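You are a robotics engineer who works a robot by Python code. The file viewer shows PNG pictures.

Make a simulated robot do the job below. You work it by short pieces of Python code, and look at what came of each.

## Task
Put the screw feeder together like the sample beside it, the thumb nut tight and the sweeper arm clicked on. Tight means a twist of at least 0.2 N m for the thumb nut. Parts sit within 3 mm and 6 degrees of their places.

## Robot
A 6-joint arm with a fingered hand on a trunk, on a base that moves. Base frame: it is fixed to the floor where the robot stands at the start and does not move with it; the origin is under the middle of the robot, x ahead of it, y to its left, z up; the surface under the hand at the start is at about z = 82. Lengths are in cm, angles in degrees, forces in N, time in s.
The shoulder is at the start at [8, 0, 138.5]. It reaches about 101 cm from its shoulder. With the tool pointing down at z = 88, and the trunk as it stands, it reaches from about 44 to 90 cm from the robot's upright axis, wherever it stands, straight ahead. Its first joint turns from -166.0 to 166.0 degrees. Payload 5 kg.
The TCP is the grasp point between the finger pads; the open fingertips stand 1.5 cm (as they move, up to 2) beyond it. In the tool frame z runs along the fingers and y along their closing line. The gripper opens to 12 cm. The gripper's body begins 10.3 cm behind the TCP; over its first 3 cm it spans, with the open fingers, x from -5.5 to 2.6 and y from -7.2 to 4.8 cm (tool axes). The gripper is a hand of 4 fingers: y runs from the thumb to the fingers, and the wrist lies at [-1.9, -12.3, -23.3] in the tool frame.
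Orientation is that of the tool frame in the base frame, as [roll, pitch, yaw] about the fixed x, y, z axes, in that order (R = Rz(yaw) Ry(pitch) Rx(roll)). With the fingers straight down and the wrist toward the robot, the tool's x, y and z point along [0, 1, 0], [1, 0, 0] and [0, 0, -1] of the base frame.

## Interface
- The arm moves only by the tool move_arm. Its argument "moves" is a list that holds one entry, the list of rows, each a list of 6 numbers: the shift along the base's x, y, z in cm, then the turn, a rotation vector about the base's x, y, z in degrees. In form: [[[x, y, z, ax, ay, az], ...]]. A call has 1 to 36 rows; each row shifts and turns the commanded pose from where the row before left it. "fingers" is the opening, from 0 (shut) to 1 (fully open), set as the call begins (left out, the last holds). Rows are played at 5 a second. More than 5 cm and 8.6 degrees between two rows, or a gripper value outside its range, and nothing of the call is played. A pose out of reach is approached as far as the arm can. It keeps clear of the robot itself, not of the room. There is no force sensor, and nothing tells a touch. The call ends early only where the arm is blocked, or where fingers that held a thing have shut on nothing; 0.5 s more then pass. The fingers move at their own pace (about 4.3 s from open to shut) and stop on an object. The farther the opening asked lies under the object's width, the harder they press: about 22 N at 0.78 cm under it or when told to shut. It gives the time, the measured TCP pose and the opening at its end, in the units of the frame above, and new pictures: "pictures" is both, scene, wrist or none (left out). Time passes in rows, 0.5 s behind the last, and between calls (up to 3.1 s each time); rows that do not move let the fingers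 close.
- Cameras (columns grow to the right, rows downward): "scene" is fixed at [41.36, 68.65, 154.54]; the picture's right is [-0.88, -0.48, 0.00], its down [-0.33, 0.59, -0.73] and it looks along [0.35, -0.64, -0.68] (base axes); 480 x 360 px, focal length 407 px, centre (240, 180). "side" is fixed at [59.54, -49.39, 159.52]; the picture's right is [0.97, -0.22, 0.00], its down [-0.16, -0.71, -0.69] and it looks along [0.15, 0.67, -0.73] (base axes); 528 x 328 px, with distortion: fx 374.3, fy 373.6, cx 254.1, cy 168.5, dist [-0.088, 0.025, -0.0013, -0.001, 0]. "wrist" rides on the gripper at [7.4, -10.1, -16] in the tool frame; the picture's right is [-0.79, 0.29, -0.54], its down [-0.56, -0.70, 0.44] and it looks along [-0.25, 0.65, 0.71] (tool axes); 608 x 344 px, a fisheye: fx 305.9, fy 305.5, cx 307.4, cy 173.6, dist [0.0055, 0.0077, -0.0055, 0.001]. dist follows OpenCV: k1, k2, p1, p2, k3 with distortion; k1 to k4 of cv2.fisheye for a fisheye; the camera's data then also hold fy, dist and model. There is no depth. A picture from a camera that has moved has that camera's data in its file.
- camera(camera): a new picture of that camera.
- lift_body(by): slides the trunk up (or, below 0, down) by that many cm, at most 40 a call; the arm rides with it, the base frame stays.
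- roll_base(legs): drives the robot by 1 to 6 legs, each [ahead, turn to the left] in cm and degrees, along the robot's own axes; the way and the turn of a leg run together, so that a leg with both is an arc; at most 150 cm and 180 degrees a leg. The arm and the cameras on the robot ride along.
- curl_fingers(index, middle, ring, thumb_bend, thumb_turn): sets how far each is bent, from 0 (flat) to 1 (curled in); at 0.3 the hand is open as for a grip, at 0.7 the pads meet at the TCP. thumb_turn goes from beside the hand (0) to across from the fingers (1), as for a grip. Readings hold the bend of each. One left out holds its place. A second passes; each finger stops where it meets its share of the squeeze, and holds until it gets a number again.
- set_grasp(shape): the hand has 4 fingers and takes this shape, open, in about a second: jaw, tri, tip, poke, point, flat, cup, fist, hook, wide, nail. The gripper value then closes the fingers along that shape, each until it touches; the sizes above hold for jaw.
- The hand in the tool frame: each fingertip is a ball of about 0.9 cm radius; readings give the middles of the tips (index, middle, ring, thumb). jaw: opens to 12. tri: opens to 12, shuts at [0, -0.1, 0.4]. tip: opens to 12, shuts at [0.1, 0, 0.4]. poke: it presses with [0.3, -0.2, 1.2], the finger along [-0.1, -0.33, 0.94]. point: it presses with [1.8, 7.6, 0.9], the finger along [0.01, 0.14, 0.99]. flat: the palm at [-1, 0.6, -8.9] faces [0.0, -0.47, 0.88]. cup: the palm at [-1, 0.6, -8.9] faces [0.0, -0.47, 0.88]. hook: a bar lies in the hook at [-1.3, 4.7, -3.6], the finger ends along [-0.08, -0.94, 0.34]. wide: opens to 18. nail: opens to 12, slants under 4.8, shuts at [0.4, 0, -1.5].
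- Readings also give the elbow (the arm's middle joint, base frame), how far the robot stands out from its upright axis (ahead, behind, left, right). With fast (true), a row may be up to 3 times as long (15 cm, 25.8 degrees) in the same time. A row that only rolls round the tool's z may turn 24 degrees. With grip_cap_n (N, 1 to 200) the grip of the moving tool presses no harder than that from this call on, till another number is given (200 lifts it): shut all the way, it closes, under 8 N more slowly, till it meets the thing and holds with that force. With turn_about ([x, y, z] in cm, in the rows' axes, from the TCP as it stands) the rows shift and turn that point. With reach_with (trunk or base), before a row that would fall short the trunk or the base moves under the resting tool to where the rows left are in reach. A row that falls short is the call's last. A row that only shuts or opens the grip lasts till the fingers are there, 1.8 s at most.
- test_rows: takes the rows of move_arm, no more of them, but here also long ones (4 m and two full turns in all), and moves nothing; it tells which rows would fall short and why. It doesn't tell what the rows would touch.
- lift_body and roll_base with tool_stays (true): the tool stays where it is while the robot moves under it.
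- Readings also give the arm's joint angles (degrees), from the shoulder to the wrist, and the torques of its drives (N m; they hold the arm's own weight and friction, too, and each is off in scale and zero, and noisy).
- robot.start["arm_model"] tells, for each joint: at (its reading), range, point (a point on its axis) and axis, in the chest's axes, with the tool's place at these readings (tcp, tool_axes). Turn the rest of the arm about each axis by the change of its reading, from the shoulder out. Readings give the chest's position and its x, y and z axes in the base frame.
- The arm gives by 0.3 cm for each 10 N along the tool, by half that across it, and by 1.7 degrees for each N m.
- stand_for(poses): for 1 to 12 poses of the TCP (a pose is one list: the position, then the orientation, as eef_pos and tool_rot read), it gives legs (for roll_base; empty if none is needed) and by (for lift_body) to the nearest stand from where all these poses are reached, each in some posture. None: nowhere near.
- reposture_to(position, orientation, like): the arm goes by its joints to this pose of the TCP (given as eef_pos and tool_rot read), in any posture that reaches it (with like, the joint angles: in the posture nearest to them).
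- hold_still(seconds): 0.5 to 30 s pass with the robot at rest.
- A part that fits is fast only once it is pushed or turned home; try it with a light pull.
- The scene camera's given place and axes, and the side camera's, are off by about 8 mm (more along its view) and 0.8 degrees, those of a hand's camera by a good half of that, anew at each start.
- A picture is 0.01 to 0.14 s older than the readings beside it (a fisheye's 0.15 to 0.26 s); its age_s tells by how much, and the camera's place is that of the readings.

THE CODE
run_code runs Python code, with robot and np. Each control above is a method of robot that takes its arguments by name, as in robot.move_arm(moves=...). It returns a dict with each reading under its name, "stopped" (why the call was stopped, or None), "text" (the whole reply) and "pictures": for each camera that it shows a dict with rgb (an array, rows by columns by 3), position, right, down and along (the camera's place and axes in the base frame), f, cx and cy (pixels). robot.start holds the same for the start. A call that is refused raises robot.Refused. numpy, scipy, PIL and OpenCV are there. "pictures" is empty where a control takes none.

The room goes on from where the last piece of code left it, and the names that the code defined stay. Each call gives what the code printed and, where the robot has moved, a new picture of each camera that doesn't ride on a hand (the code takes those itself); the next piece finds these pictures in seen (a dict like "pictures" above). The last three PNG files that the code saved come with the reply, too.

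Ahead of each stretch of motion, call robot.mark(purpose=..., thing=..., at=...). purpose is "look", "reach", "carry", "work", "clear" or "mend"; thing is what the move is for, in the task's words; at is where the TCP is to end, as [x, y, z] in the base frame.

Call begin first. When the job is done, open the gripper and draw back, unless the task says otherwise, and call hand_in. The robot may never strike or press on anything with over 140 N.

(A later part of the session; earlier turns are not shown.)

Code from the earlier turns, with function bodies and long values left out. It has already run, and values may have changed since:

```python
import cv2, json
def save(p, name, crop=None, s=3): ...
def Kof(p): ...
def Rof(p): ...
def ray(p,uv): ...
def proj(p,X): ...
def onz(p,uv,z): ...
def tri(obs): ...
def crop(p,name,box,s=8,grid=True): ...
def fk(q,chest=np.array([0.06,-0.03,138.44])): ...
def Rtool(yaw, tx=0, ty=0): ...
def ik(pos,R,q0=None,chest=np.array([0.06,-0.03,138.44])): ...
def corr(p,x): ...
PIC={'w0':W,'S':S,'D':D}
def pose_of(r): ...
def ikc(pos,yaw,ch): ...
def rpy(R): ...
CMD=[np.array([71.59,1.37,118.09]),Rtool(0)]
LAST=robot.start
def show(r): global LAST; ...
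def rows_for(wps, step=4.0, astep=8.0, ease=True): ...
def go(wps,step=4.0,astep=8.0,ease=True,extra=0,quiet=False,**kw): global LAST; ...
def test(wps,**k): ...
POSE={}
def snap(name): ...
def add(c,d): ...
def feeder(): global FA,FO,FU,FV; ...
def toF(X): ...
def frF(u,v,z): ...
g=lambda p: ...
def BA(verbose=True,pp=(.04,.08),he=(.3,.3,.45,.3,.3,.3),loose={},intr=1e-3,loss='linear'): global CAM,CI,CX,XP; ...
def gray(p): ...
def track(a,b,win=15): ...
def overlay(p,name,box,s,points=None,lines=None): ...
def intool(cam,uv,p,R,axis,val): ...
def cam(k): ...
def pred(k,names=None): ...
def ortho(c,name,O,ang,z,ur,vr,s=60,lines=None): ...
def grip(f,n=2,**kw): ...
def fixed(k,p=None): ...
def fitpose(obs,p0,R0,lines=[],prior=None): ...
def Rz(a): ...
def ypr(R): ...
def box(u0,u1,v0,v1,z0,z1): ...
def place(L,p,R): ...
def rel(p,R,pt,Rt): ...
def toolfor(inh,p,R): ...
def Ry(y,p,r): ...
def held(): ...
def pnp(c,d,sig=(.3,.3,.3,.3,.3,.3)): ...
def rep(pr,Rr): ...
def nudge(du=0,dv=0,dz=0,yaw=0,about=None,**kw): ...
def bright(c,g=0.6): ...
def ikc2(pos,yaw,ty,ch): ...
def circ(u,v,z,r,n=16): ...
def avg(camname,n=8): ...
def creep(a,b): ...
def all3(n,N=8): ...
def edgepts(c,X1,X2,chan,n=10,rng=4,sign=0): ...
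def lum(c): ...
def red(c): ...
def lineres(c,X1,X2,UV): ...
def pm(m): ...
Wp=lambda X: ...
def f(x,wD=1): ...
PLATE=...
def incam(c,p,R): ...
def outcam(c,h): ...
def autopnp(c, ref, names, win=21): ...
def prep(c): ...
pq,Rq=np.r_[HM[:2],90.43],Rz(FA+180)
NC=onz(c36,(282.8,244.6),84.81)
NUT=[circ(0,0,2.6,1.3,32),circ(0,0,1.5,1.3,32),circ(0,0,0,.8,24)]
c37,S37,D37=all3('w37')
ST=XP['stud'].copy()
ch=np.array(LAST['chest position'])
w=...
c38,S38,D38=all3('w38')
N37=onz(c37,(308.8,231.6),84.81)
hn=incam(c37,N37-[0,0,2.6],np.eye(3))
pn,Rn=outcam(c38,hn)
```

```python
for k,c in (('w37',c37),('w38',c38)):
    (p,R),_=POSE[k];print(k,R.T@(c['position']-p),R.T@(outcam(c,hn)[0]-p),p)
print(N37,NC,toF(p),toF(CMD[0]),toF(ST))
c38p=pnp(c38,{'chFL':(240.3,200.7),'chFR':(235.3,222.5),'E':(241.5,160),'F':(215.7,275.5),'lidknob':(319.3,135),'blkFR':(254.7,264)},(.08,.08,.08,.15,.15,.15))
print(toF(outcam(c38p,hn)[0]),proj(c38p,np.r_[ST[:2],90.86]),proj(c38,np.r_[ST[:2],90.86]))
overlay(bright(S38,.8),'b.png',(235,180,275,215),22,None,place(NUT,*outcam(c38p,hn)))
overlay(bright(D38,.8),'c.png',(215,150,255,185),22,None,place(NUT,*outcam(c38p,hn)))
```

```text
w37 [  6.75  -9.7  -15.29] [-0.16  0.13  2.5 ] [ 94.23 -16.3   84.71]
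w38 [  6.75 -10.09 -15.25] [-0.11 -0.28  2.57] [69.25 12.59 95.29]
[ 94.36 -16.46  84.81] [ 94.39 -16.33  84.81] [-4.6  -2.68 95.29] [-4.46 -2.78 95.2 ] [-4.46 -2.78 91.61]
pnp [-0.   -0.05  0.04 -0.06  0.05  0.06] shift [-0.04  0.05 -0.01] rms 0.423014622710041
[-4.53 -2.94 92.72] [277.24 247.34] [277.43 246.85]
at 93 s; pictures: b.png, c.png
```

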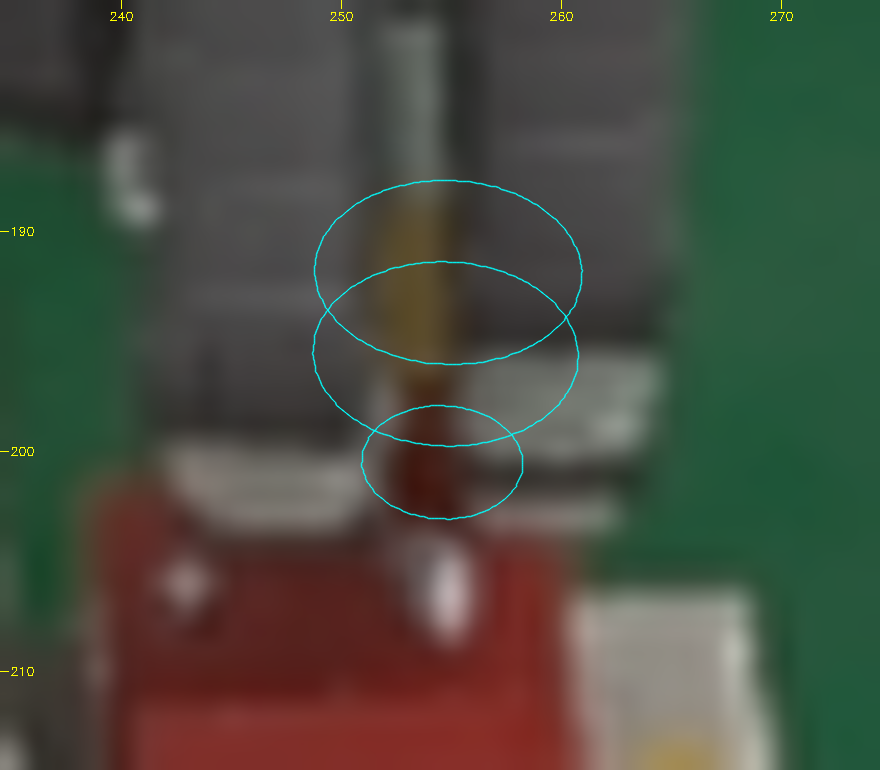

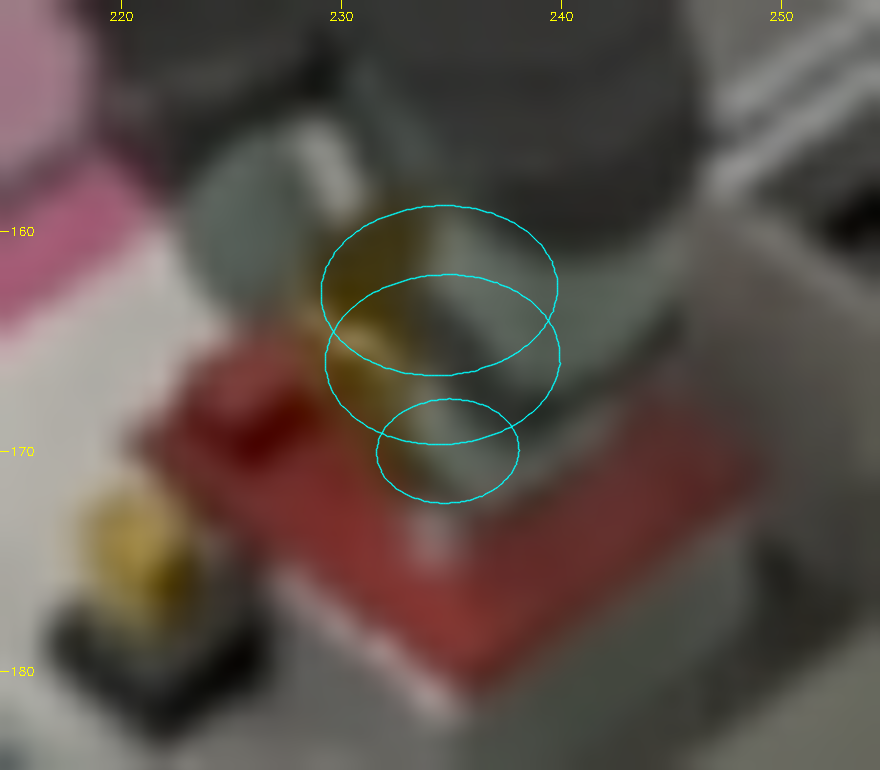

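```python
for k in POSE:
    (p,R),(pc,Rc)=POSE[k];c=PIC[k]
    yaw=np.degrees(np.arctan2(R[1,1],R[0,1]))
    Rcam=Rof(c).T@np.array([[-0.79,0.288,-0.541],[-0.559,-0.70,0.444],[-0.251,0.653,0.714]])
    t=c['position']-Rcam@[7.35,-10.05,-16.03]
    print(k,int(yaw),'intool',R.T@(c['position']-p),'camTCP-read',t-p,'camTCP-cmd',t-pc)
```

```text
w1 -8 intool [  7.23  -9.91 -16.06] camTCP-read [ 0.13 -0.13  0.05] camTCP-cmd [ 0.13 -0.11  0.02]
w2 -34 intool [  7.35  -9.9  -15.97] camTCP-read [ 0.13 -0.09 -0.04] camTCP-cmd [ 0.04 -0.01  0.1 ]
w0 0 intool [  7.32  -9.96 -16.05] camTCP-read [ 0.06 -0.05  0.02] camTCP-cmd [ 0.06 -0.05  0.02]
w3 -34 intool [  7.35  -9.87 -16.1 ] camTCP-read [ 0.13 -0.11  0.08] camTCP-cmd [ 0.01 -0.04  0.23]
w4 -61 intool [  7.65 -10.02 -16.02] camTCP-read [ 0.19  0.1  -0.01] camTCP-cmd [ 0.09 -0.09  0.05]
w5 -61 intool [  7.44  -9.96 -16.08] camTCP-read [ 0.09 -0.04  0.06] camTCP-cmd [ 0.14 -0.12  0.07]
w6 -61 intool [  7.42  -9.98 -16.07] camTCP-read [ 0.09 -0.04  0.06] camTCP-cmd [ 0.1  -0.12  0.04]
w7 -60 intool [  7.52  -9.99 -16.02] camTCP-read [ 0.15  0.05 -0.03] camTCP-cmd [ 0.08 -0.11  0.04]
w8 -65 intool [  7.49  -9.76 -16.13] camTCP-read [ 0.21 -0.19  0.11] camTCP-cmd [ 0.23 -0.13  0.1 ]
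w9 -56 intool [  7.39 -10.01 -16.06] camTCP-read [ 0.08 -0.    0.03] camTCP-cmd [ 0.06 -0.02  0.13]
w10 -56 intool [  7.52 -10.   -15.92] camTCP-read [ 0.11  0.03 -0.11] camTCP-cmd [ 0.17 -0.03 -0.04]
w11 -56 intool [  7.51 -10.06 -16.05] camTCP-read [0.12 0.09 0.02] camTCP-cmd [0.2  0.05 0.09]
w12 -56 intool [  7.39 -10.01 -16.05] camTCP-read [ 0.05 -0.04  0.05] camTCP-cmd [0.14 0.08 0.38]
w13 -57 intool [  7.45 -10.05 -16.  ] camTCP-read [ 0.02  0.09 -0.05] camTCP-cmd [-0.16  0.11 -0.03]
w14 50 intool [  7.25 -10.1  -15.86] camTCP-read [ 0.06 -0.13 -0.16] camTCP-cmd [ 0.03 -0.2   0.04]
w15 100 intool [  7.21 -10.18 -16.08] camTCP-read [ 0.16 -0.14  0.08] camTCP-cmd [ 0.37 -0.23  0.13]
w16 100 intool [  7.38 -10.09 -16.08] camTCP-read [-0.06 -0.06  0.03] camTCP-cmd [ 0.2  -0.15  0.2 ]
w17 100 intool [  7.31 -10.2  -16.  ] camTCP-read [ 0.12 -0.15  0.  ] camTCP-cmd [ 0.35 -0.15  0.35]
w18 100 intool [  7.33 -10.28 -15.94] camTCP-read [ 0.09 -0.19 -0.05] camTCP-cmd [ 0.26 -0.22  0.04]
w19 103 intool [  7.33 -10.25 -15.93] camTCP-read [ 0.11 -0.18 -0.09] camTCP-cmd [ 0.18 -0.13  0.26]
w20 35 intool [  7.22 -10.07 -16.02] camTCP-read [ 0.02 -0.13 -0.04] camTCP-cmd [ 0.01 -0.12 -0.01]
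w21 50 intool [  7.21 -10.16 -16.09] camTCP-read [ 0.02 -0.21  0.04] camTCP-cmd [ 0.03 -0.16 -0.01]
w22 43 intool [  7.19 -10.29 -15.97] camTCP-read [-0.06 -0.27 -0.05] camTCP-cmd [ 0.06 -0.38 -0.04]
w23 43 intool [  7.25 -10.02 -16.12] camTCP-read [ 0.07 -0.04  0.08] camTCP-cmd [ 0.08 -0.07 -0.03]
w24 43 intool [  7.13 -10.03 -15.99] camTCP-read [ 0.13 -0.21 -0.06] camTCP-cmd [ 0.19 -0.12  0.2 ]
w25 43 intool [  7.24 -10.21 -16.11] camTCP-read [-0.08 -0.17  0.05] camTCP-cmd [ 0.01 -0.23  0.09]
w26 43 intool [  7.19 -10.06 -15.92] camTCP-read [ 0.09 -0.13 -0.11] camTCP-cmd [ 0.1  -0.17 -0.08]
w27 43 intool [  7.17 -10.08 -15.95] camTCP-read [ 0.09 -0.21 -0.1 ] camTCP-cmd [ 0.05 -0.31 -0.07]
w28 43 intool [  7.38 -10.15 -15.85] camTCP-read [-0.11 -0.07 -0.19] camTCP-cmd [ 0.03 -0.16 -0.13]
w29 43 intool [  7.4  -10.14 -15.84] camTCP-read [-0.1  -0.07 -0.19] camTCP-cmd [ 0.04 -0.16 -0.13]
w30 43 intool [  7.14 -10.08 -15.97] camTCP-read [ 0.12 -0.19 -0.06] camTCP-cmd [ 0.14 -0.17 -0.19]
w31 -59 intool [  7.46 -10.04 -16.05] camTCP-read [0.01 0.03 0.05] camTCP-cmd [ 0.1  -0.02  0.07]
w32 -57 intool [  7.49  -9.96 -16.11] camTCP-read [ 0.1  -0.03  0.12] camTCP-cmd [ 0.11 -0.06  0.16]
w33 -57 intool [  7.38  -9.86 -15.97] camTCP-read [ 0.1  -0.15 -0.03] camTCP-cmd [ 0.07 -0.05 -0.03]
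w34 -57 intool [  7.4   -9.95 -16.03] camTCP-read [ 0.08 -0.09  0.05] camTCP-cmd [ 0.05 -0.02  0.11]
w35 -24 intool [  7.29  -9.96 -16.02] camTCP-read [ 0.07 -0.09  0.  ] camTCP-cmd [ 0.06 -0.18  0.1 ]
w36 0 intool [  7.35  -9.95 -16.02] camTCP-read [ 0.08 -0.05  0.01] camTCP-cmd [-0.02 -0.09  0.07]
w37 0 intool [  7.18  -9.9  -15.98] camTCP-read [ 0.16 -0.18 -0.02] camTCP-cmd [ 0.05 -0.17 -0.  ]
w38 108 intool [  7.19 -10.29 -15.94] camTCP-read [ 0.21 -0.19 -0.09] camTCP-cmd [ 0.04 -0.19 -0.  ]
at 93 s; pictures: none, as the robot has not moved
```

```python
C0=np.array([ST[0]-0.01,ST[1]+0.10,0])
r=go([(C0+[0,0,94.7],Rtool(108)),(C0+[0,0,93.85],Rtool(108))],step=0.35,ease=False,extra=1)
c39,S39,D39=all3('w39')
crop(bright(c39,.8),'a.png',(235,185,345,275),10)
```

```text
t 93.9 stop None pos [69.35 12.66 94.09] d [-0.06 -0.02  0.24] drot [ 0.16 -0.16  0.1 ] w 1.59
  q [-1.7, 17.6, 0.0, 85.5, 38.0, -110.1, -95.2] tq [0.03, 18.47, 0.7, 7.87, 1.34, -0.11, 0.08] bend [0.65, 0.65, 1.0, 0.64, 1.0] 
  tips [[1.12, 1.59, 0.55], [-1.15, 1.58, 0.48], [-3.29, -0.52, -7.8], [-0.05, -2.0, 0.37]] chest [16.94, -0.03, 150.98]
at 94 s; pictures: scene, side, a.png
```

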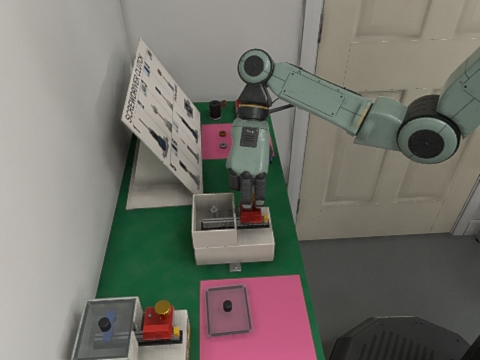

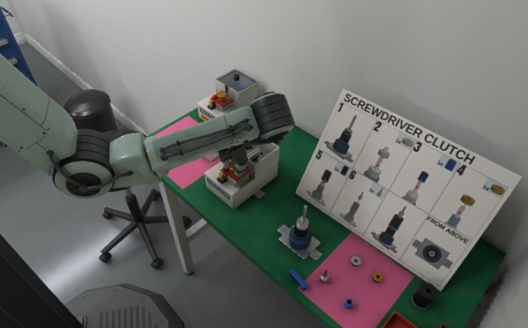

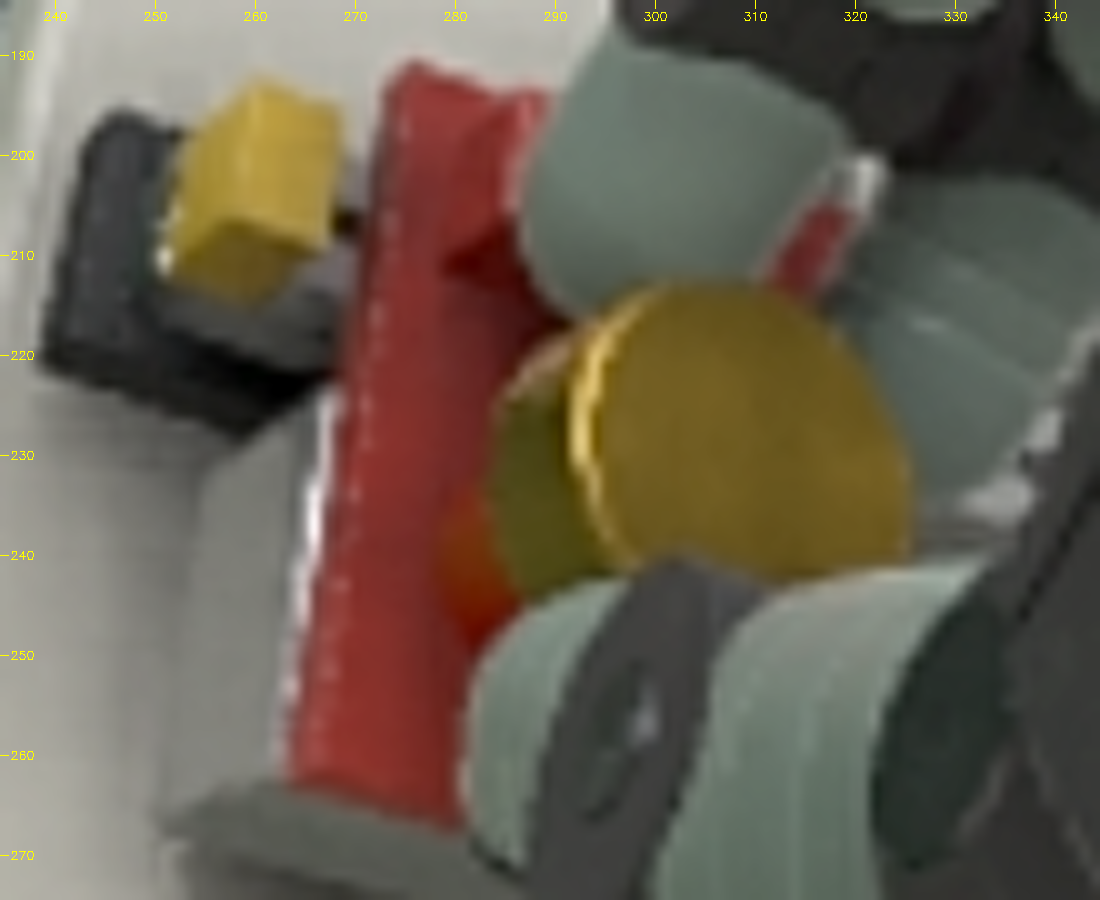

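```python
r=go([(C0+[0,0,93.5],Rtool(108))],step=0.2,ease=False,extra=1)
c40,S40,D40=all3('w40')
c40=autopnp(c40,c38p,['chFL','E','F','lidknob','chFR'],13)
pn,Rn=outcam(c40,hn);print(toF(pn))
overlay(bright(c40,.8),'a.png',(235,185,345,275),10,None,place(NUT,pn,Rn))
```

```text
t 94.7 stop None pos [69.3  12.49 93.91] d [-0.11 -0.19  0.41] drot [ 0.22 -0.35  0.2 ] w 1.58
  q [-1.7, 17.6, 0.0, 85.3, 38.1, -109.8, -95.4] tq [0.29, 15.8, 0.66, 6.41, 0.33, -0.12, -0.09] bend [0.65, 0.65, 1.0, 0.64, 1.0] 
  tips [[1.12, 1.59, 0.55], [-1.15, 1.58, 0.48], [-3.29, -0.52, -7.8], [-0.05, -2.0, 0.37]] chest [16.81, -0.11, 151.06]
pnp [ 0.04 -0.03  0.01 -0.02  0.05  0.07] shift [0.   0.04 0.03] rms 0.26025016557823244
{'chFL': [-0.0, 0.1], 'E': [0.4, -0.4], 'F': [-0.3, 0.1], 'lidknob': [-0.2, 0.4], 'chFR': [0.2, -0.1]}
[-4.5  -2.9  91.38]
at 95 s; pictures: scene, side, a.png
```

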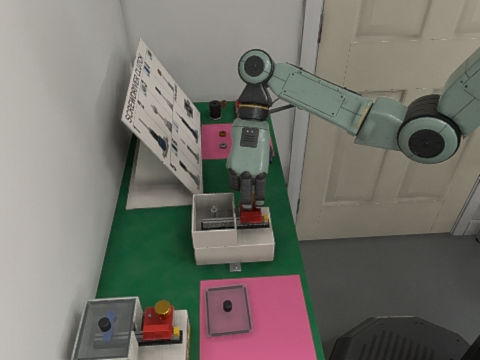

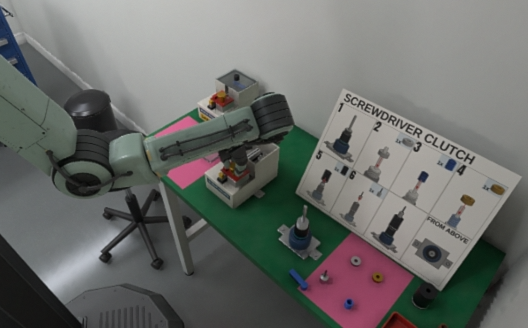

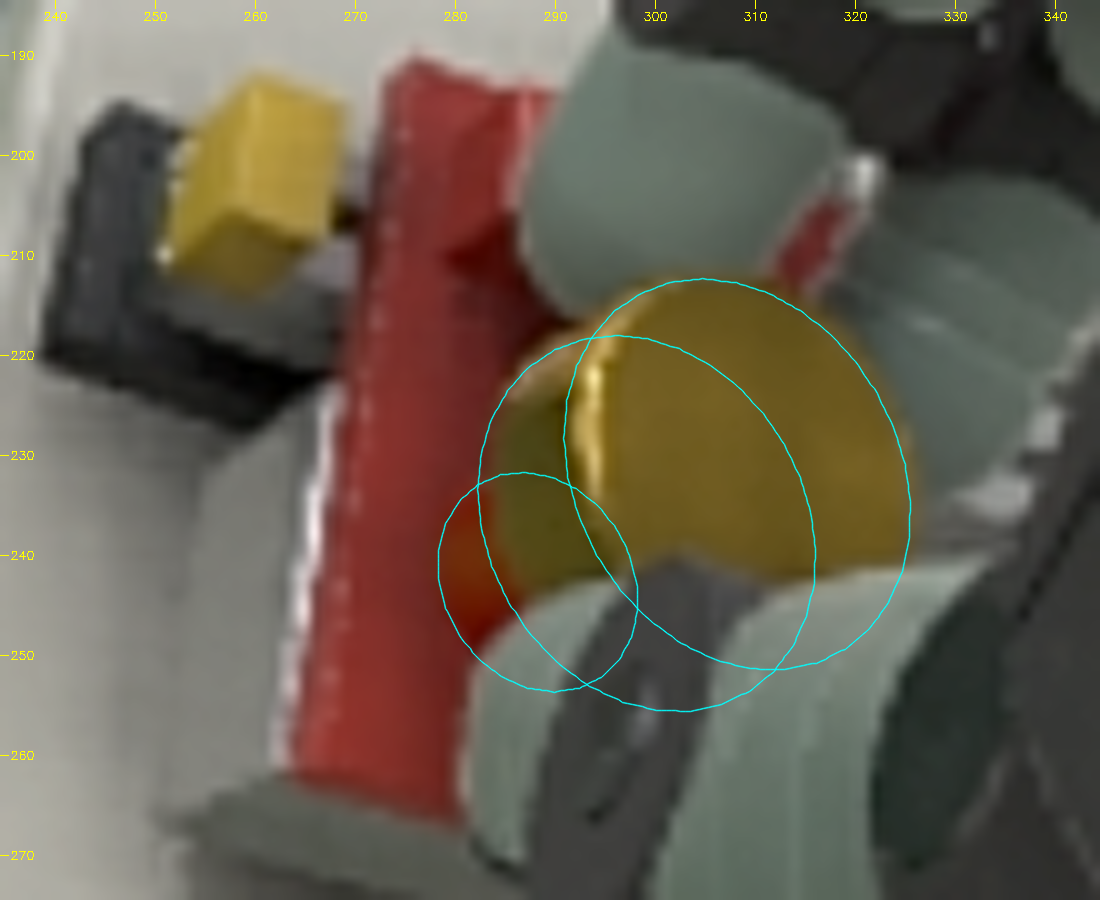

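```python
def turn(y0,y1,z,per=8,extra=2,xy=None,**kw):
    global LAST
    n=int(np.ceil(abs(y1-y0)/per))+1;wt=np.ones(n);wt[0]=wt[-1]=.5;wt/=wt.sum()
    tgt=np.r_[C0[:2] if xy is None else xy,z];d=tgt-CMD[0]
    rows=[np.r_[d*t,0,0,(y1-y0)*t].tolist() for t in wt]+[[0.]*6]*extra
    r=robot.move_arm(moves=[rows],**kw);CMD[0]=tgt;CMD[1]=Rz(y1-y0)@CMD[1];show(r)
    if r['stopped']: print(r['text'])
    return r
robot.mark(purpose='work',thing='thumb nut',at=[C0[0],C0[1],93.4])
r=turn(108,20,93.55)
c41,S41,D41=all3('w41')
def nutview(c,S,D,zb):
    L=place(NUT,np.r_[ST[:2],zb],np.eye(3))
    overlay(bright(c,.8),'a.png',(225,165,365,285),8,None,L+place(PLATE[:2],pq,Rq))
    overlay(bright(S,.8),'b.png',(225,175,285,225),16,None,L[::2])
    overlay(bright(D,.8),'c.png',(205,140,265,190),16,None,L[::2])
print(toF(outcam(c41,hn)[0]))
nutview(c41,S41,D41,91.3)
```

```text
t 97.6 stop None pos [69.27 12.52 93.88] d [-0.14 -0.16  0.33] drot [-0.08 -0.35  0.2 ] w 1.69
  q [-11.2, -4.6, 0.0, 112.9, 5.6, -71.5, -9.1] tq [-0.92, 10.08, 0.75, 7.82, 0.34, 1.45, 0.04] bend [0.66, 0.66, 1.0, 0.63, 1.0] 
  tips [[1.12, 1.59, 0.55], [-1.15, 1.58, 0.48], [-3.29, -0.52, -7.8], [-0.04, -2.04, 0.28]] chest [16.8, -0.09, 151.05]
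[-4.62 -2.76 91.35]
at 98 s; pictures: scene, side, a.png, b.png, c.png
```

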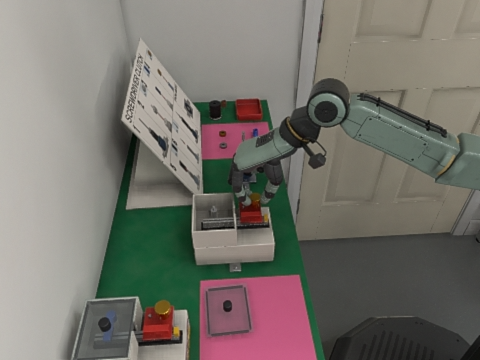

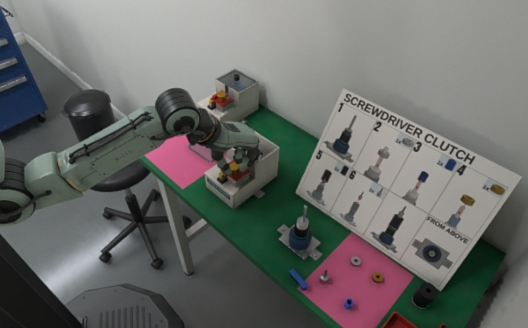

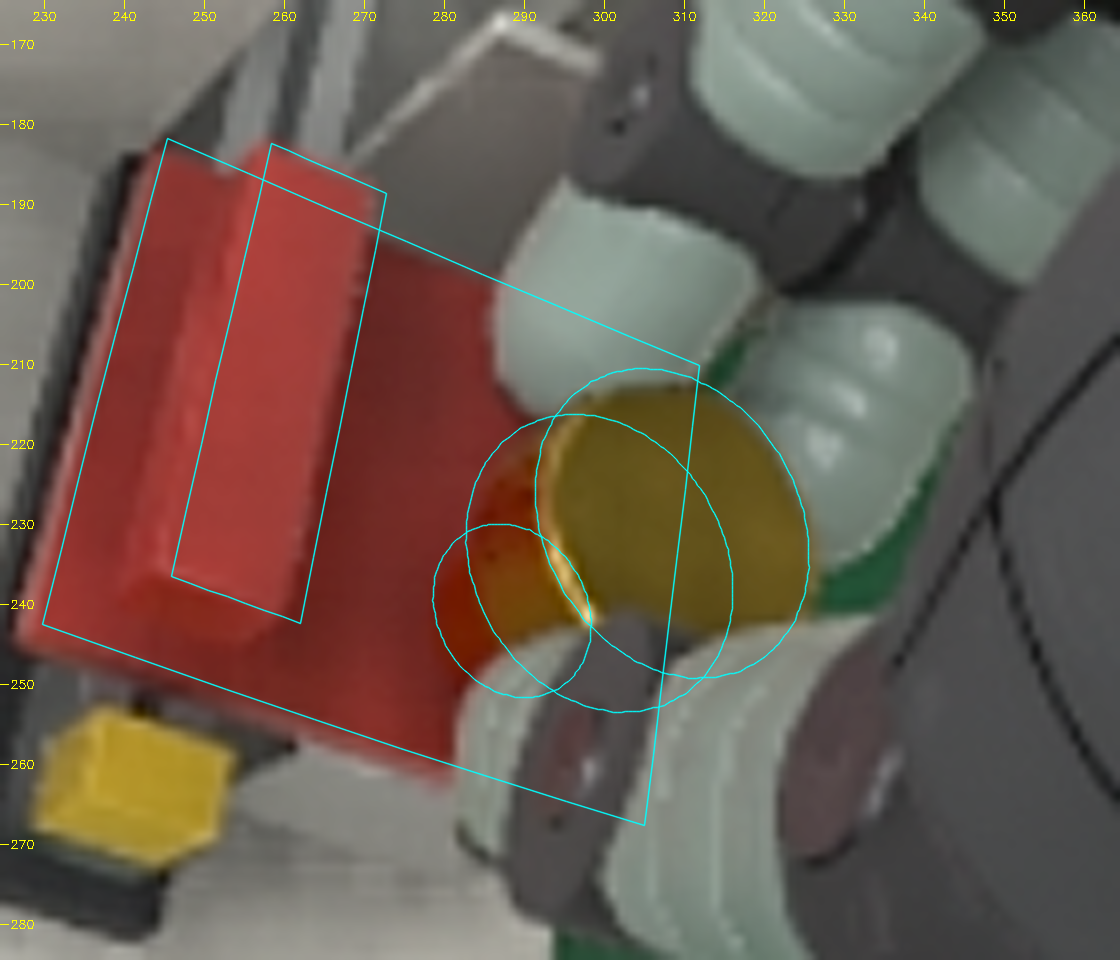

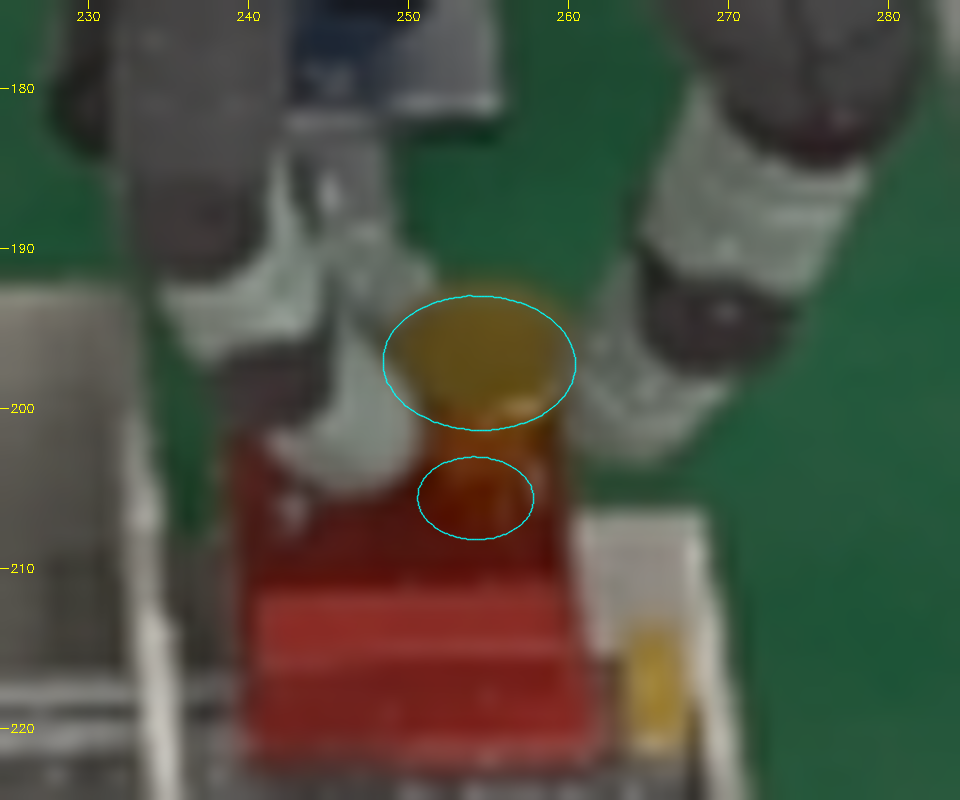

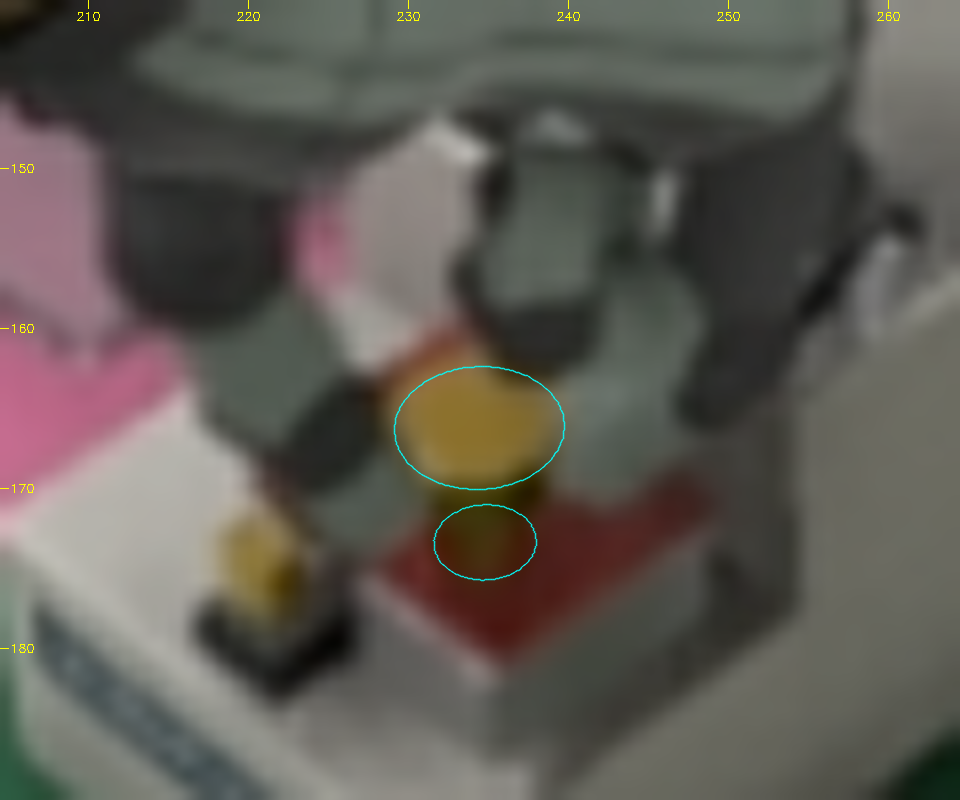

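```python
r=turn(20,-70,93.55,xy=C0[:2]+[0.06,0.05])
C0[:2]=CMD[0][:2]
c42,S42,D42=all3('w42')
print(toF(outcam(c42,hn)[0]))
nutview(c42,S42,D42,91.3)
```

```text
t 100.8 stop None pos [69.19 12.59 93.86] d [-0.28 -0.14  0.31] drot [-0.28 -0.1   0.4 ] w 1.64
  q [-31.7, 10.6, 0.0, 95.0, -39.0, -109.3, 89.2] tq [0.75, 15.86, 1.08, 6.79, -1.19, 0.7, 0.21] bend [0.66, 0.65, 1.0, 0.63, 1.0] 
  tips [[1.3, 1.6, 0.59], [-1.15, 1.58, 0.48], [-3.29, -0.52, -7.8], [-0.04, -2.04, 0.28]] chest [16.82, 0.01, 151.08]
[-4.37 -2.77 91.42]
at 101 s; pictures: scene, side, a.png, b.png, c.png
```

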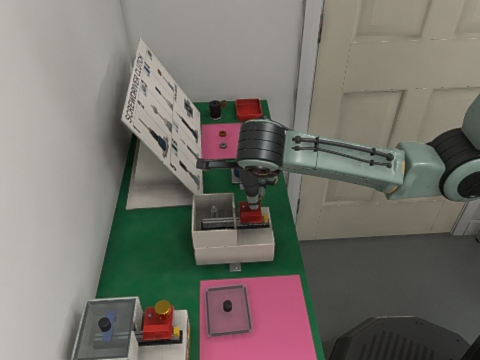

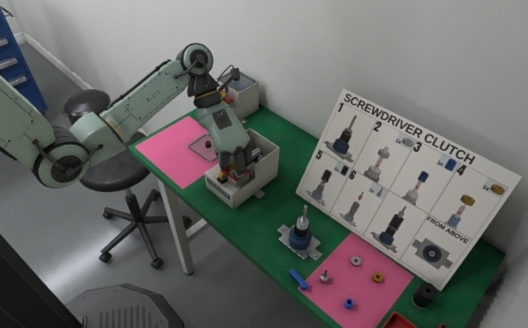

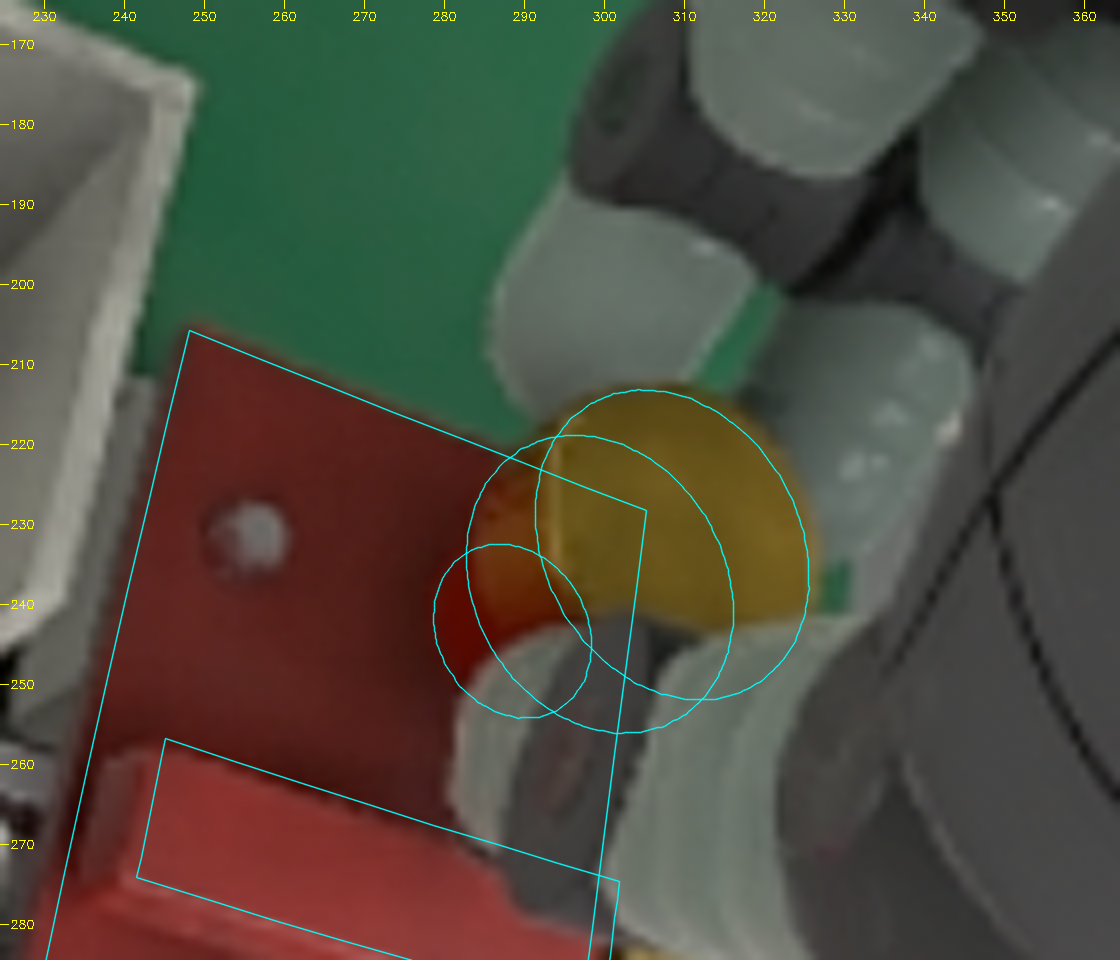

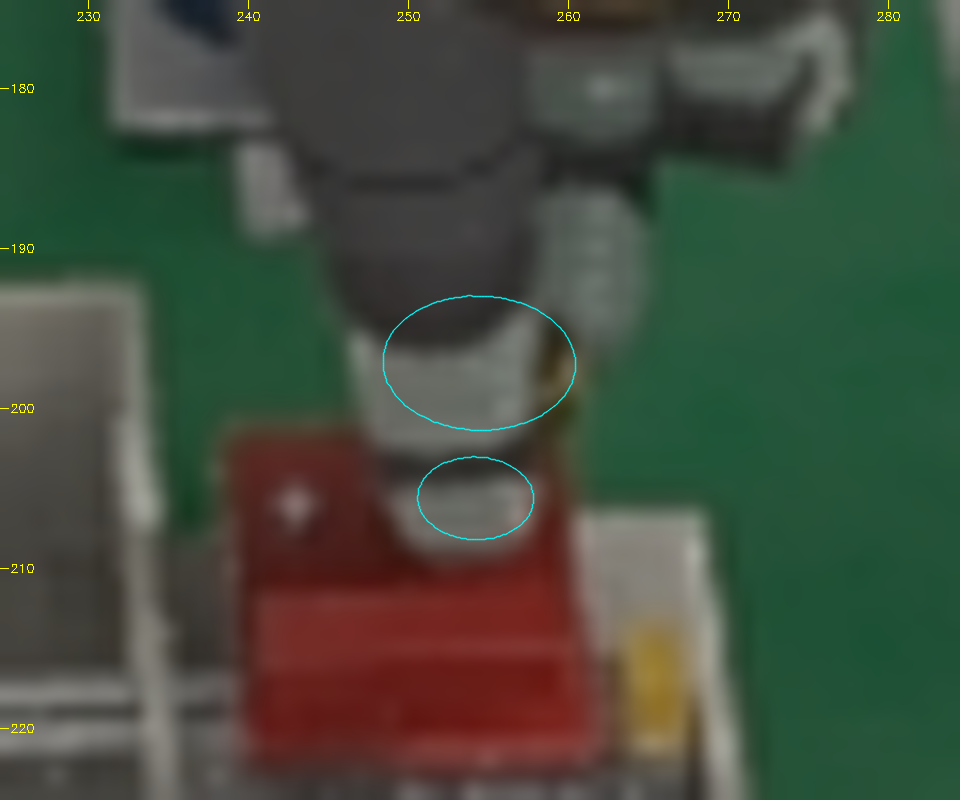

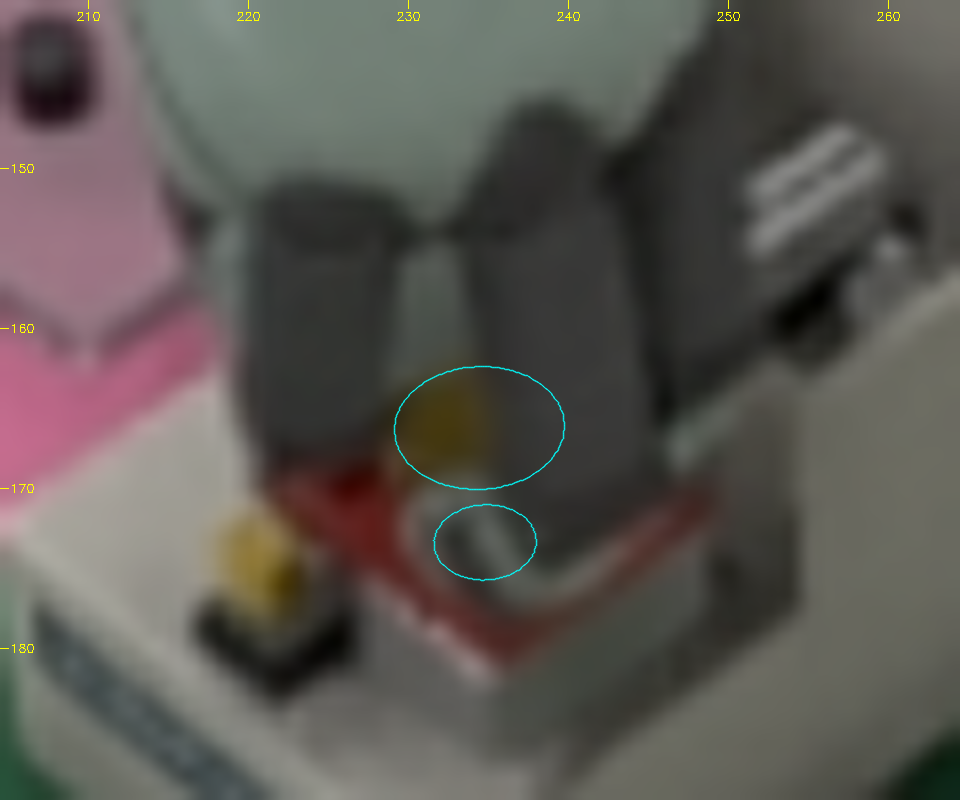

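```python
r=go([(C0+[0,0,94.3],CMD[1])],step=0.4,ease=False,extra=1)
c43,S43,D43=all3('w43')
def shift(a,b,uv,h=14,chan=lum):
    A=chan(a)[int(uv[1])-h:int(uv[1])+h,int(uv[0])-h:int(uv[0])+h].astype(np.float32);Bf=chan(b).astype(np.float32)
    w=np.array([[1,0,int(uv[0])-h],[0,1,int(uv[1])-h]],np.float32)
    cc,w=cv2.findTransformECC(A,Bf,w,cv2.MOTION_TRANSLATION,(3,100,1e-5),None,1);return np.round(w[:,2]-[int(uv[0])-h,int(uv[1])-h],2)
print('pin',shift(c42,c43,(255,232)),'C',shift(c42,c43,(246,177)),'nut',shift(c42,c43,(305,222),12,red))
crop(bright(c43,.8),'a.png',(225,165,365,285),8)
```

```text
t 101.5 stop None pos [69.21 12.63 93.96] d [-0.26 -0.1  -0.34] drot [-0.51  0.24  0.2 ] w 1.55
  q [-31.7, 10.6, 0.0, 95.4, -39.0, -109.9, 88.9] tq [0.44, 20.67, 0.88, 10.65, -2.62, 0.59, 0.27] bend [0.65, 0.65, 1.0, 0.64, 1.0] 
  tips [[1.3, 1.6, 0.59], [-1.15, 1.58, 0.48], [-3.29, -0.52, -7.8], [0.12, -2.04, 0.37]] chest [17.04, -0.01, 150.99]
pin [-0.73  0.11] C [-0.96  0.37] nut [-0.43  0.46]
at 102 s; pictures: scene, side, a.png
```

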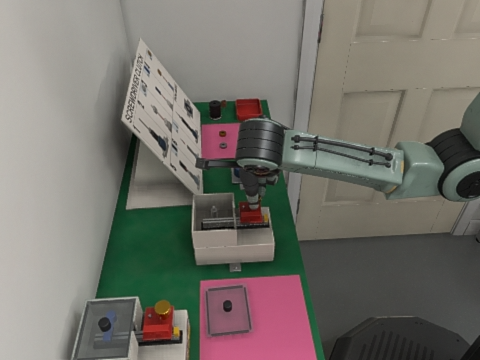

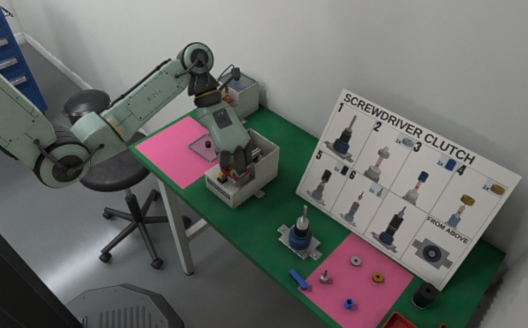

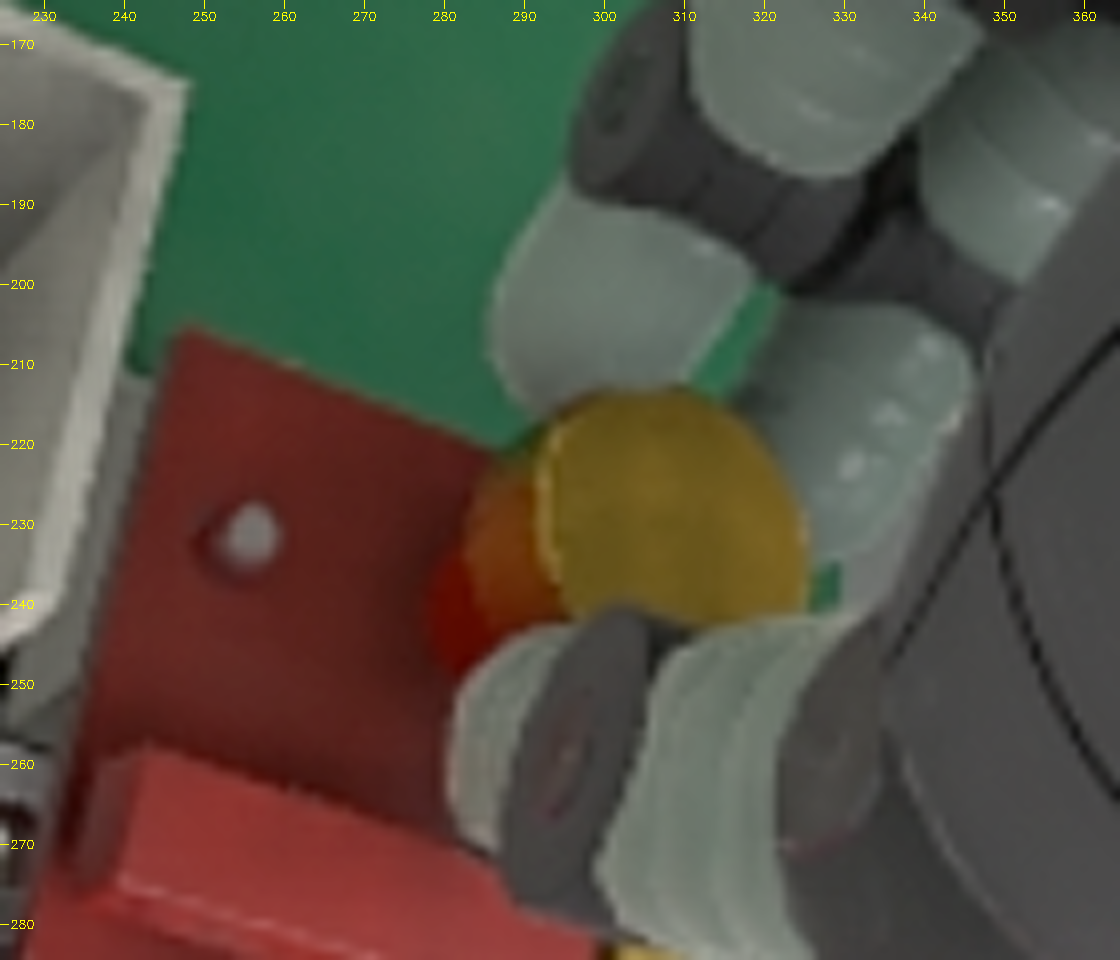

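```python
import inspect
PROF=np.array([8,20,24,24,24,24,24,24,8.]);PROF=np.array([8,20.5,23.9,23.9,23.9,23.9,23.9,23.9,8.1])
def roll(sign,z,f,extra=0,**kw):
    tgt=np.r_[C0[:2],z];d=tgt-CMD[0]
    rows=[[0.]*6]+[[0,0,0,0,0,sign*a] for a in PROF]+[[0.]*6]*extra
    rows[len(PROF)][:3]=d.tolist()
    r=robot.move_arm(moves=[rows],fingers=f,**kw);CMD[0]=tgt;CMD[1]=Rz(sign*PROF.sum())@CMD[1];show(r)
    if r['stopped']: print(r['text'])
    return r
print(PROF.sum())
robot.mark(purpose='work',thing='thumb nut',at=[C0[0],C0[1],93.75])
r=roll(+1,93.8,0.28,extra=1)
c,S,D=all3('w44');nutview(c,S,D,91.4)
```

```text
179.99999999999997
t 105.8 stop None pos [69.59 12.72 93.93] d [ 0.12 -0.01  0.13] drot [ 0.07 -0.19  0.2 ] w 3.33
  q [-2.0, 18.5, 0.0, 83.9, 37.8, -110.8, -97.1] tq [-0.4, 19.14, 0.74, 7.08, 0.87, -0.42, 0.14] bend [0.59, 0.59, 0.95, 0.59, 1.0] 
  tips [[1.16, 2.54, 0.51], [-1.11, 2.63, 0.48], [-3.29, -0.92, -6.54], [-0.06, -2.72, 0.46]] chest [17.03, 0.06, 150.92]
at 106 s; pictures: scene, side, a.png, b.png, c.png
```

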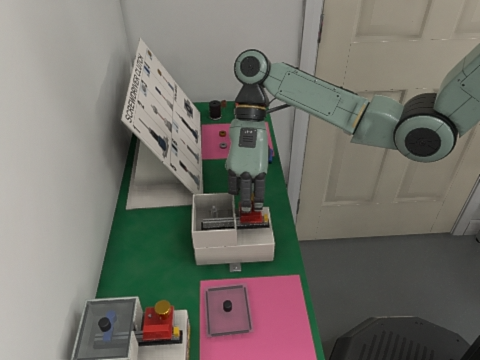

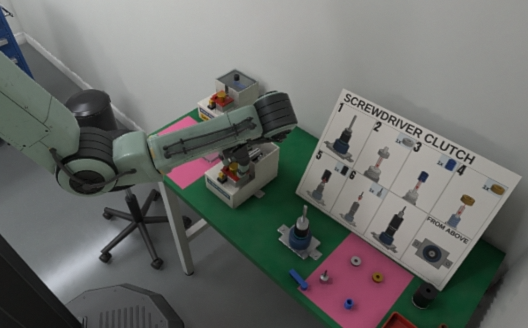

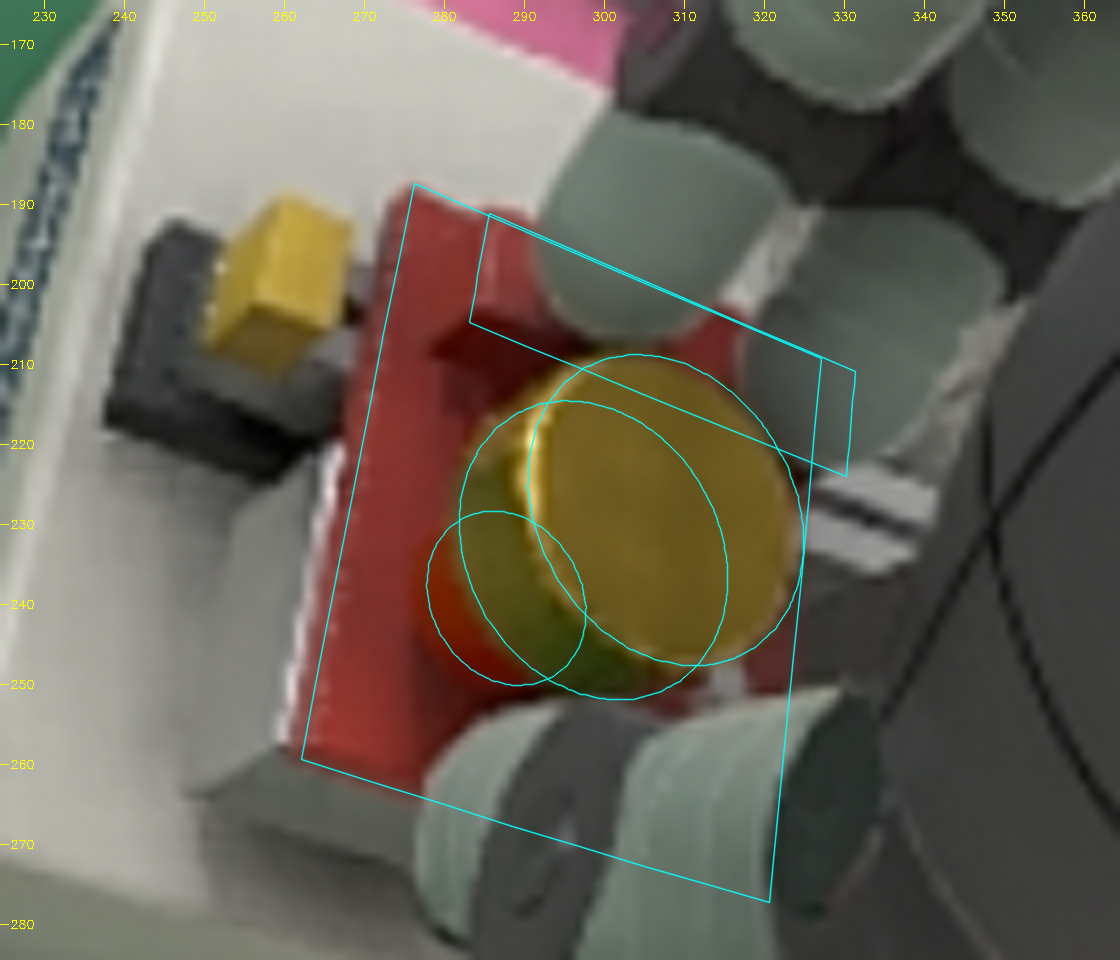

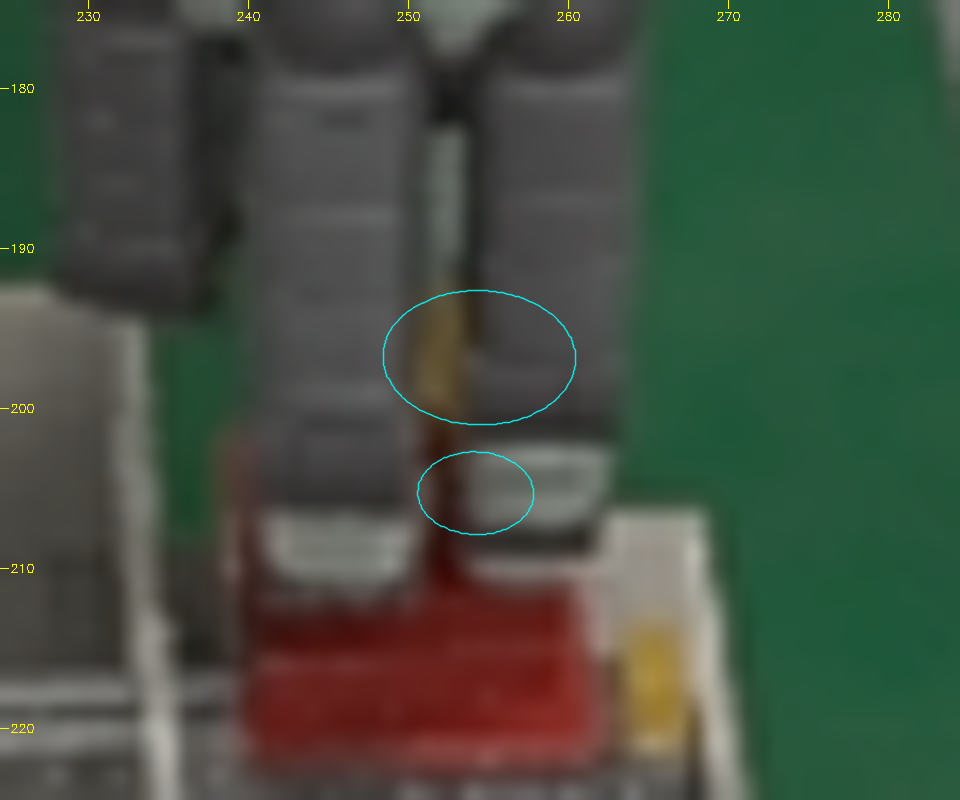

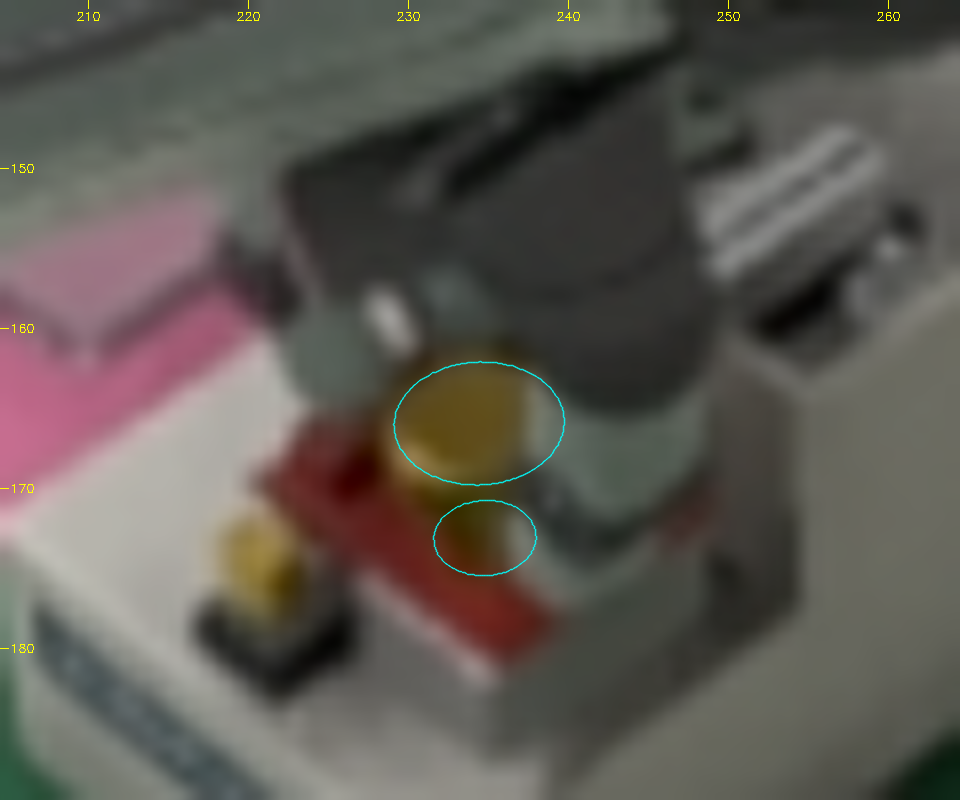

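```python
r=roll(-1,93.75,0.0,extra=0,grip_cap_n=12)
```

```text
t 110.0 stop None pos [69.29 12.74 93.84] d [-0.18  0.01  0.09] drot [ 0.04 -0.41  0.1 ] w 1.64
  q [-31.6, 10.2, 0.0, 95.4, -38.8, -109.2, 89.7] tq [0.46, 18.8, 0.99, 8.33, -1.61, 1.26, 0.32] bend [0.65, 0.67, 1.0, 0.63, 1.0] 
  tips [[1.04, 1.63, 0.55], [-1.13, 1.54, 0.38], [-3.27, -0.46, -7.86], [-0.11, -2.02, 0.27]] chest [16.99, 0.05, 150.92]
at 110 s; pictures: scene, side
```

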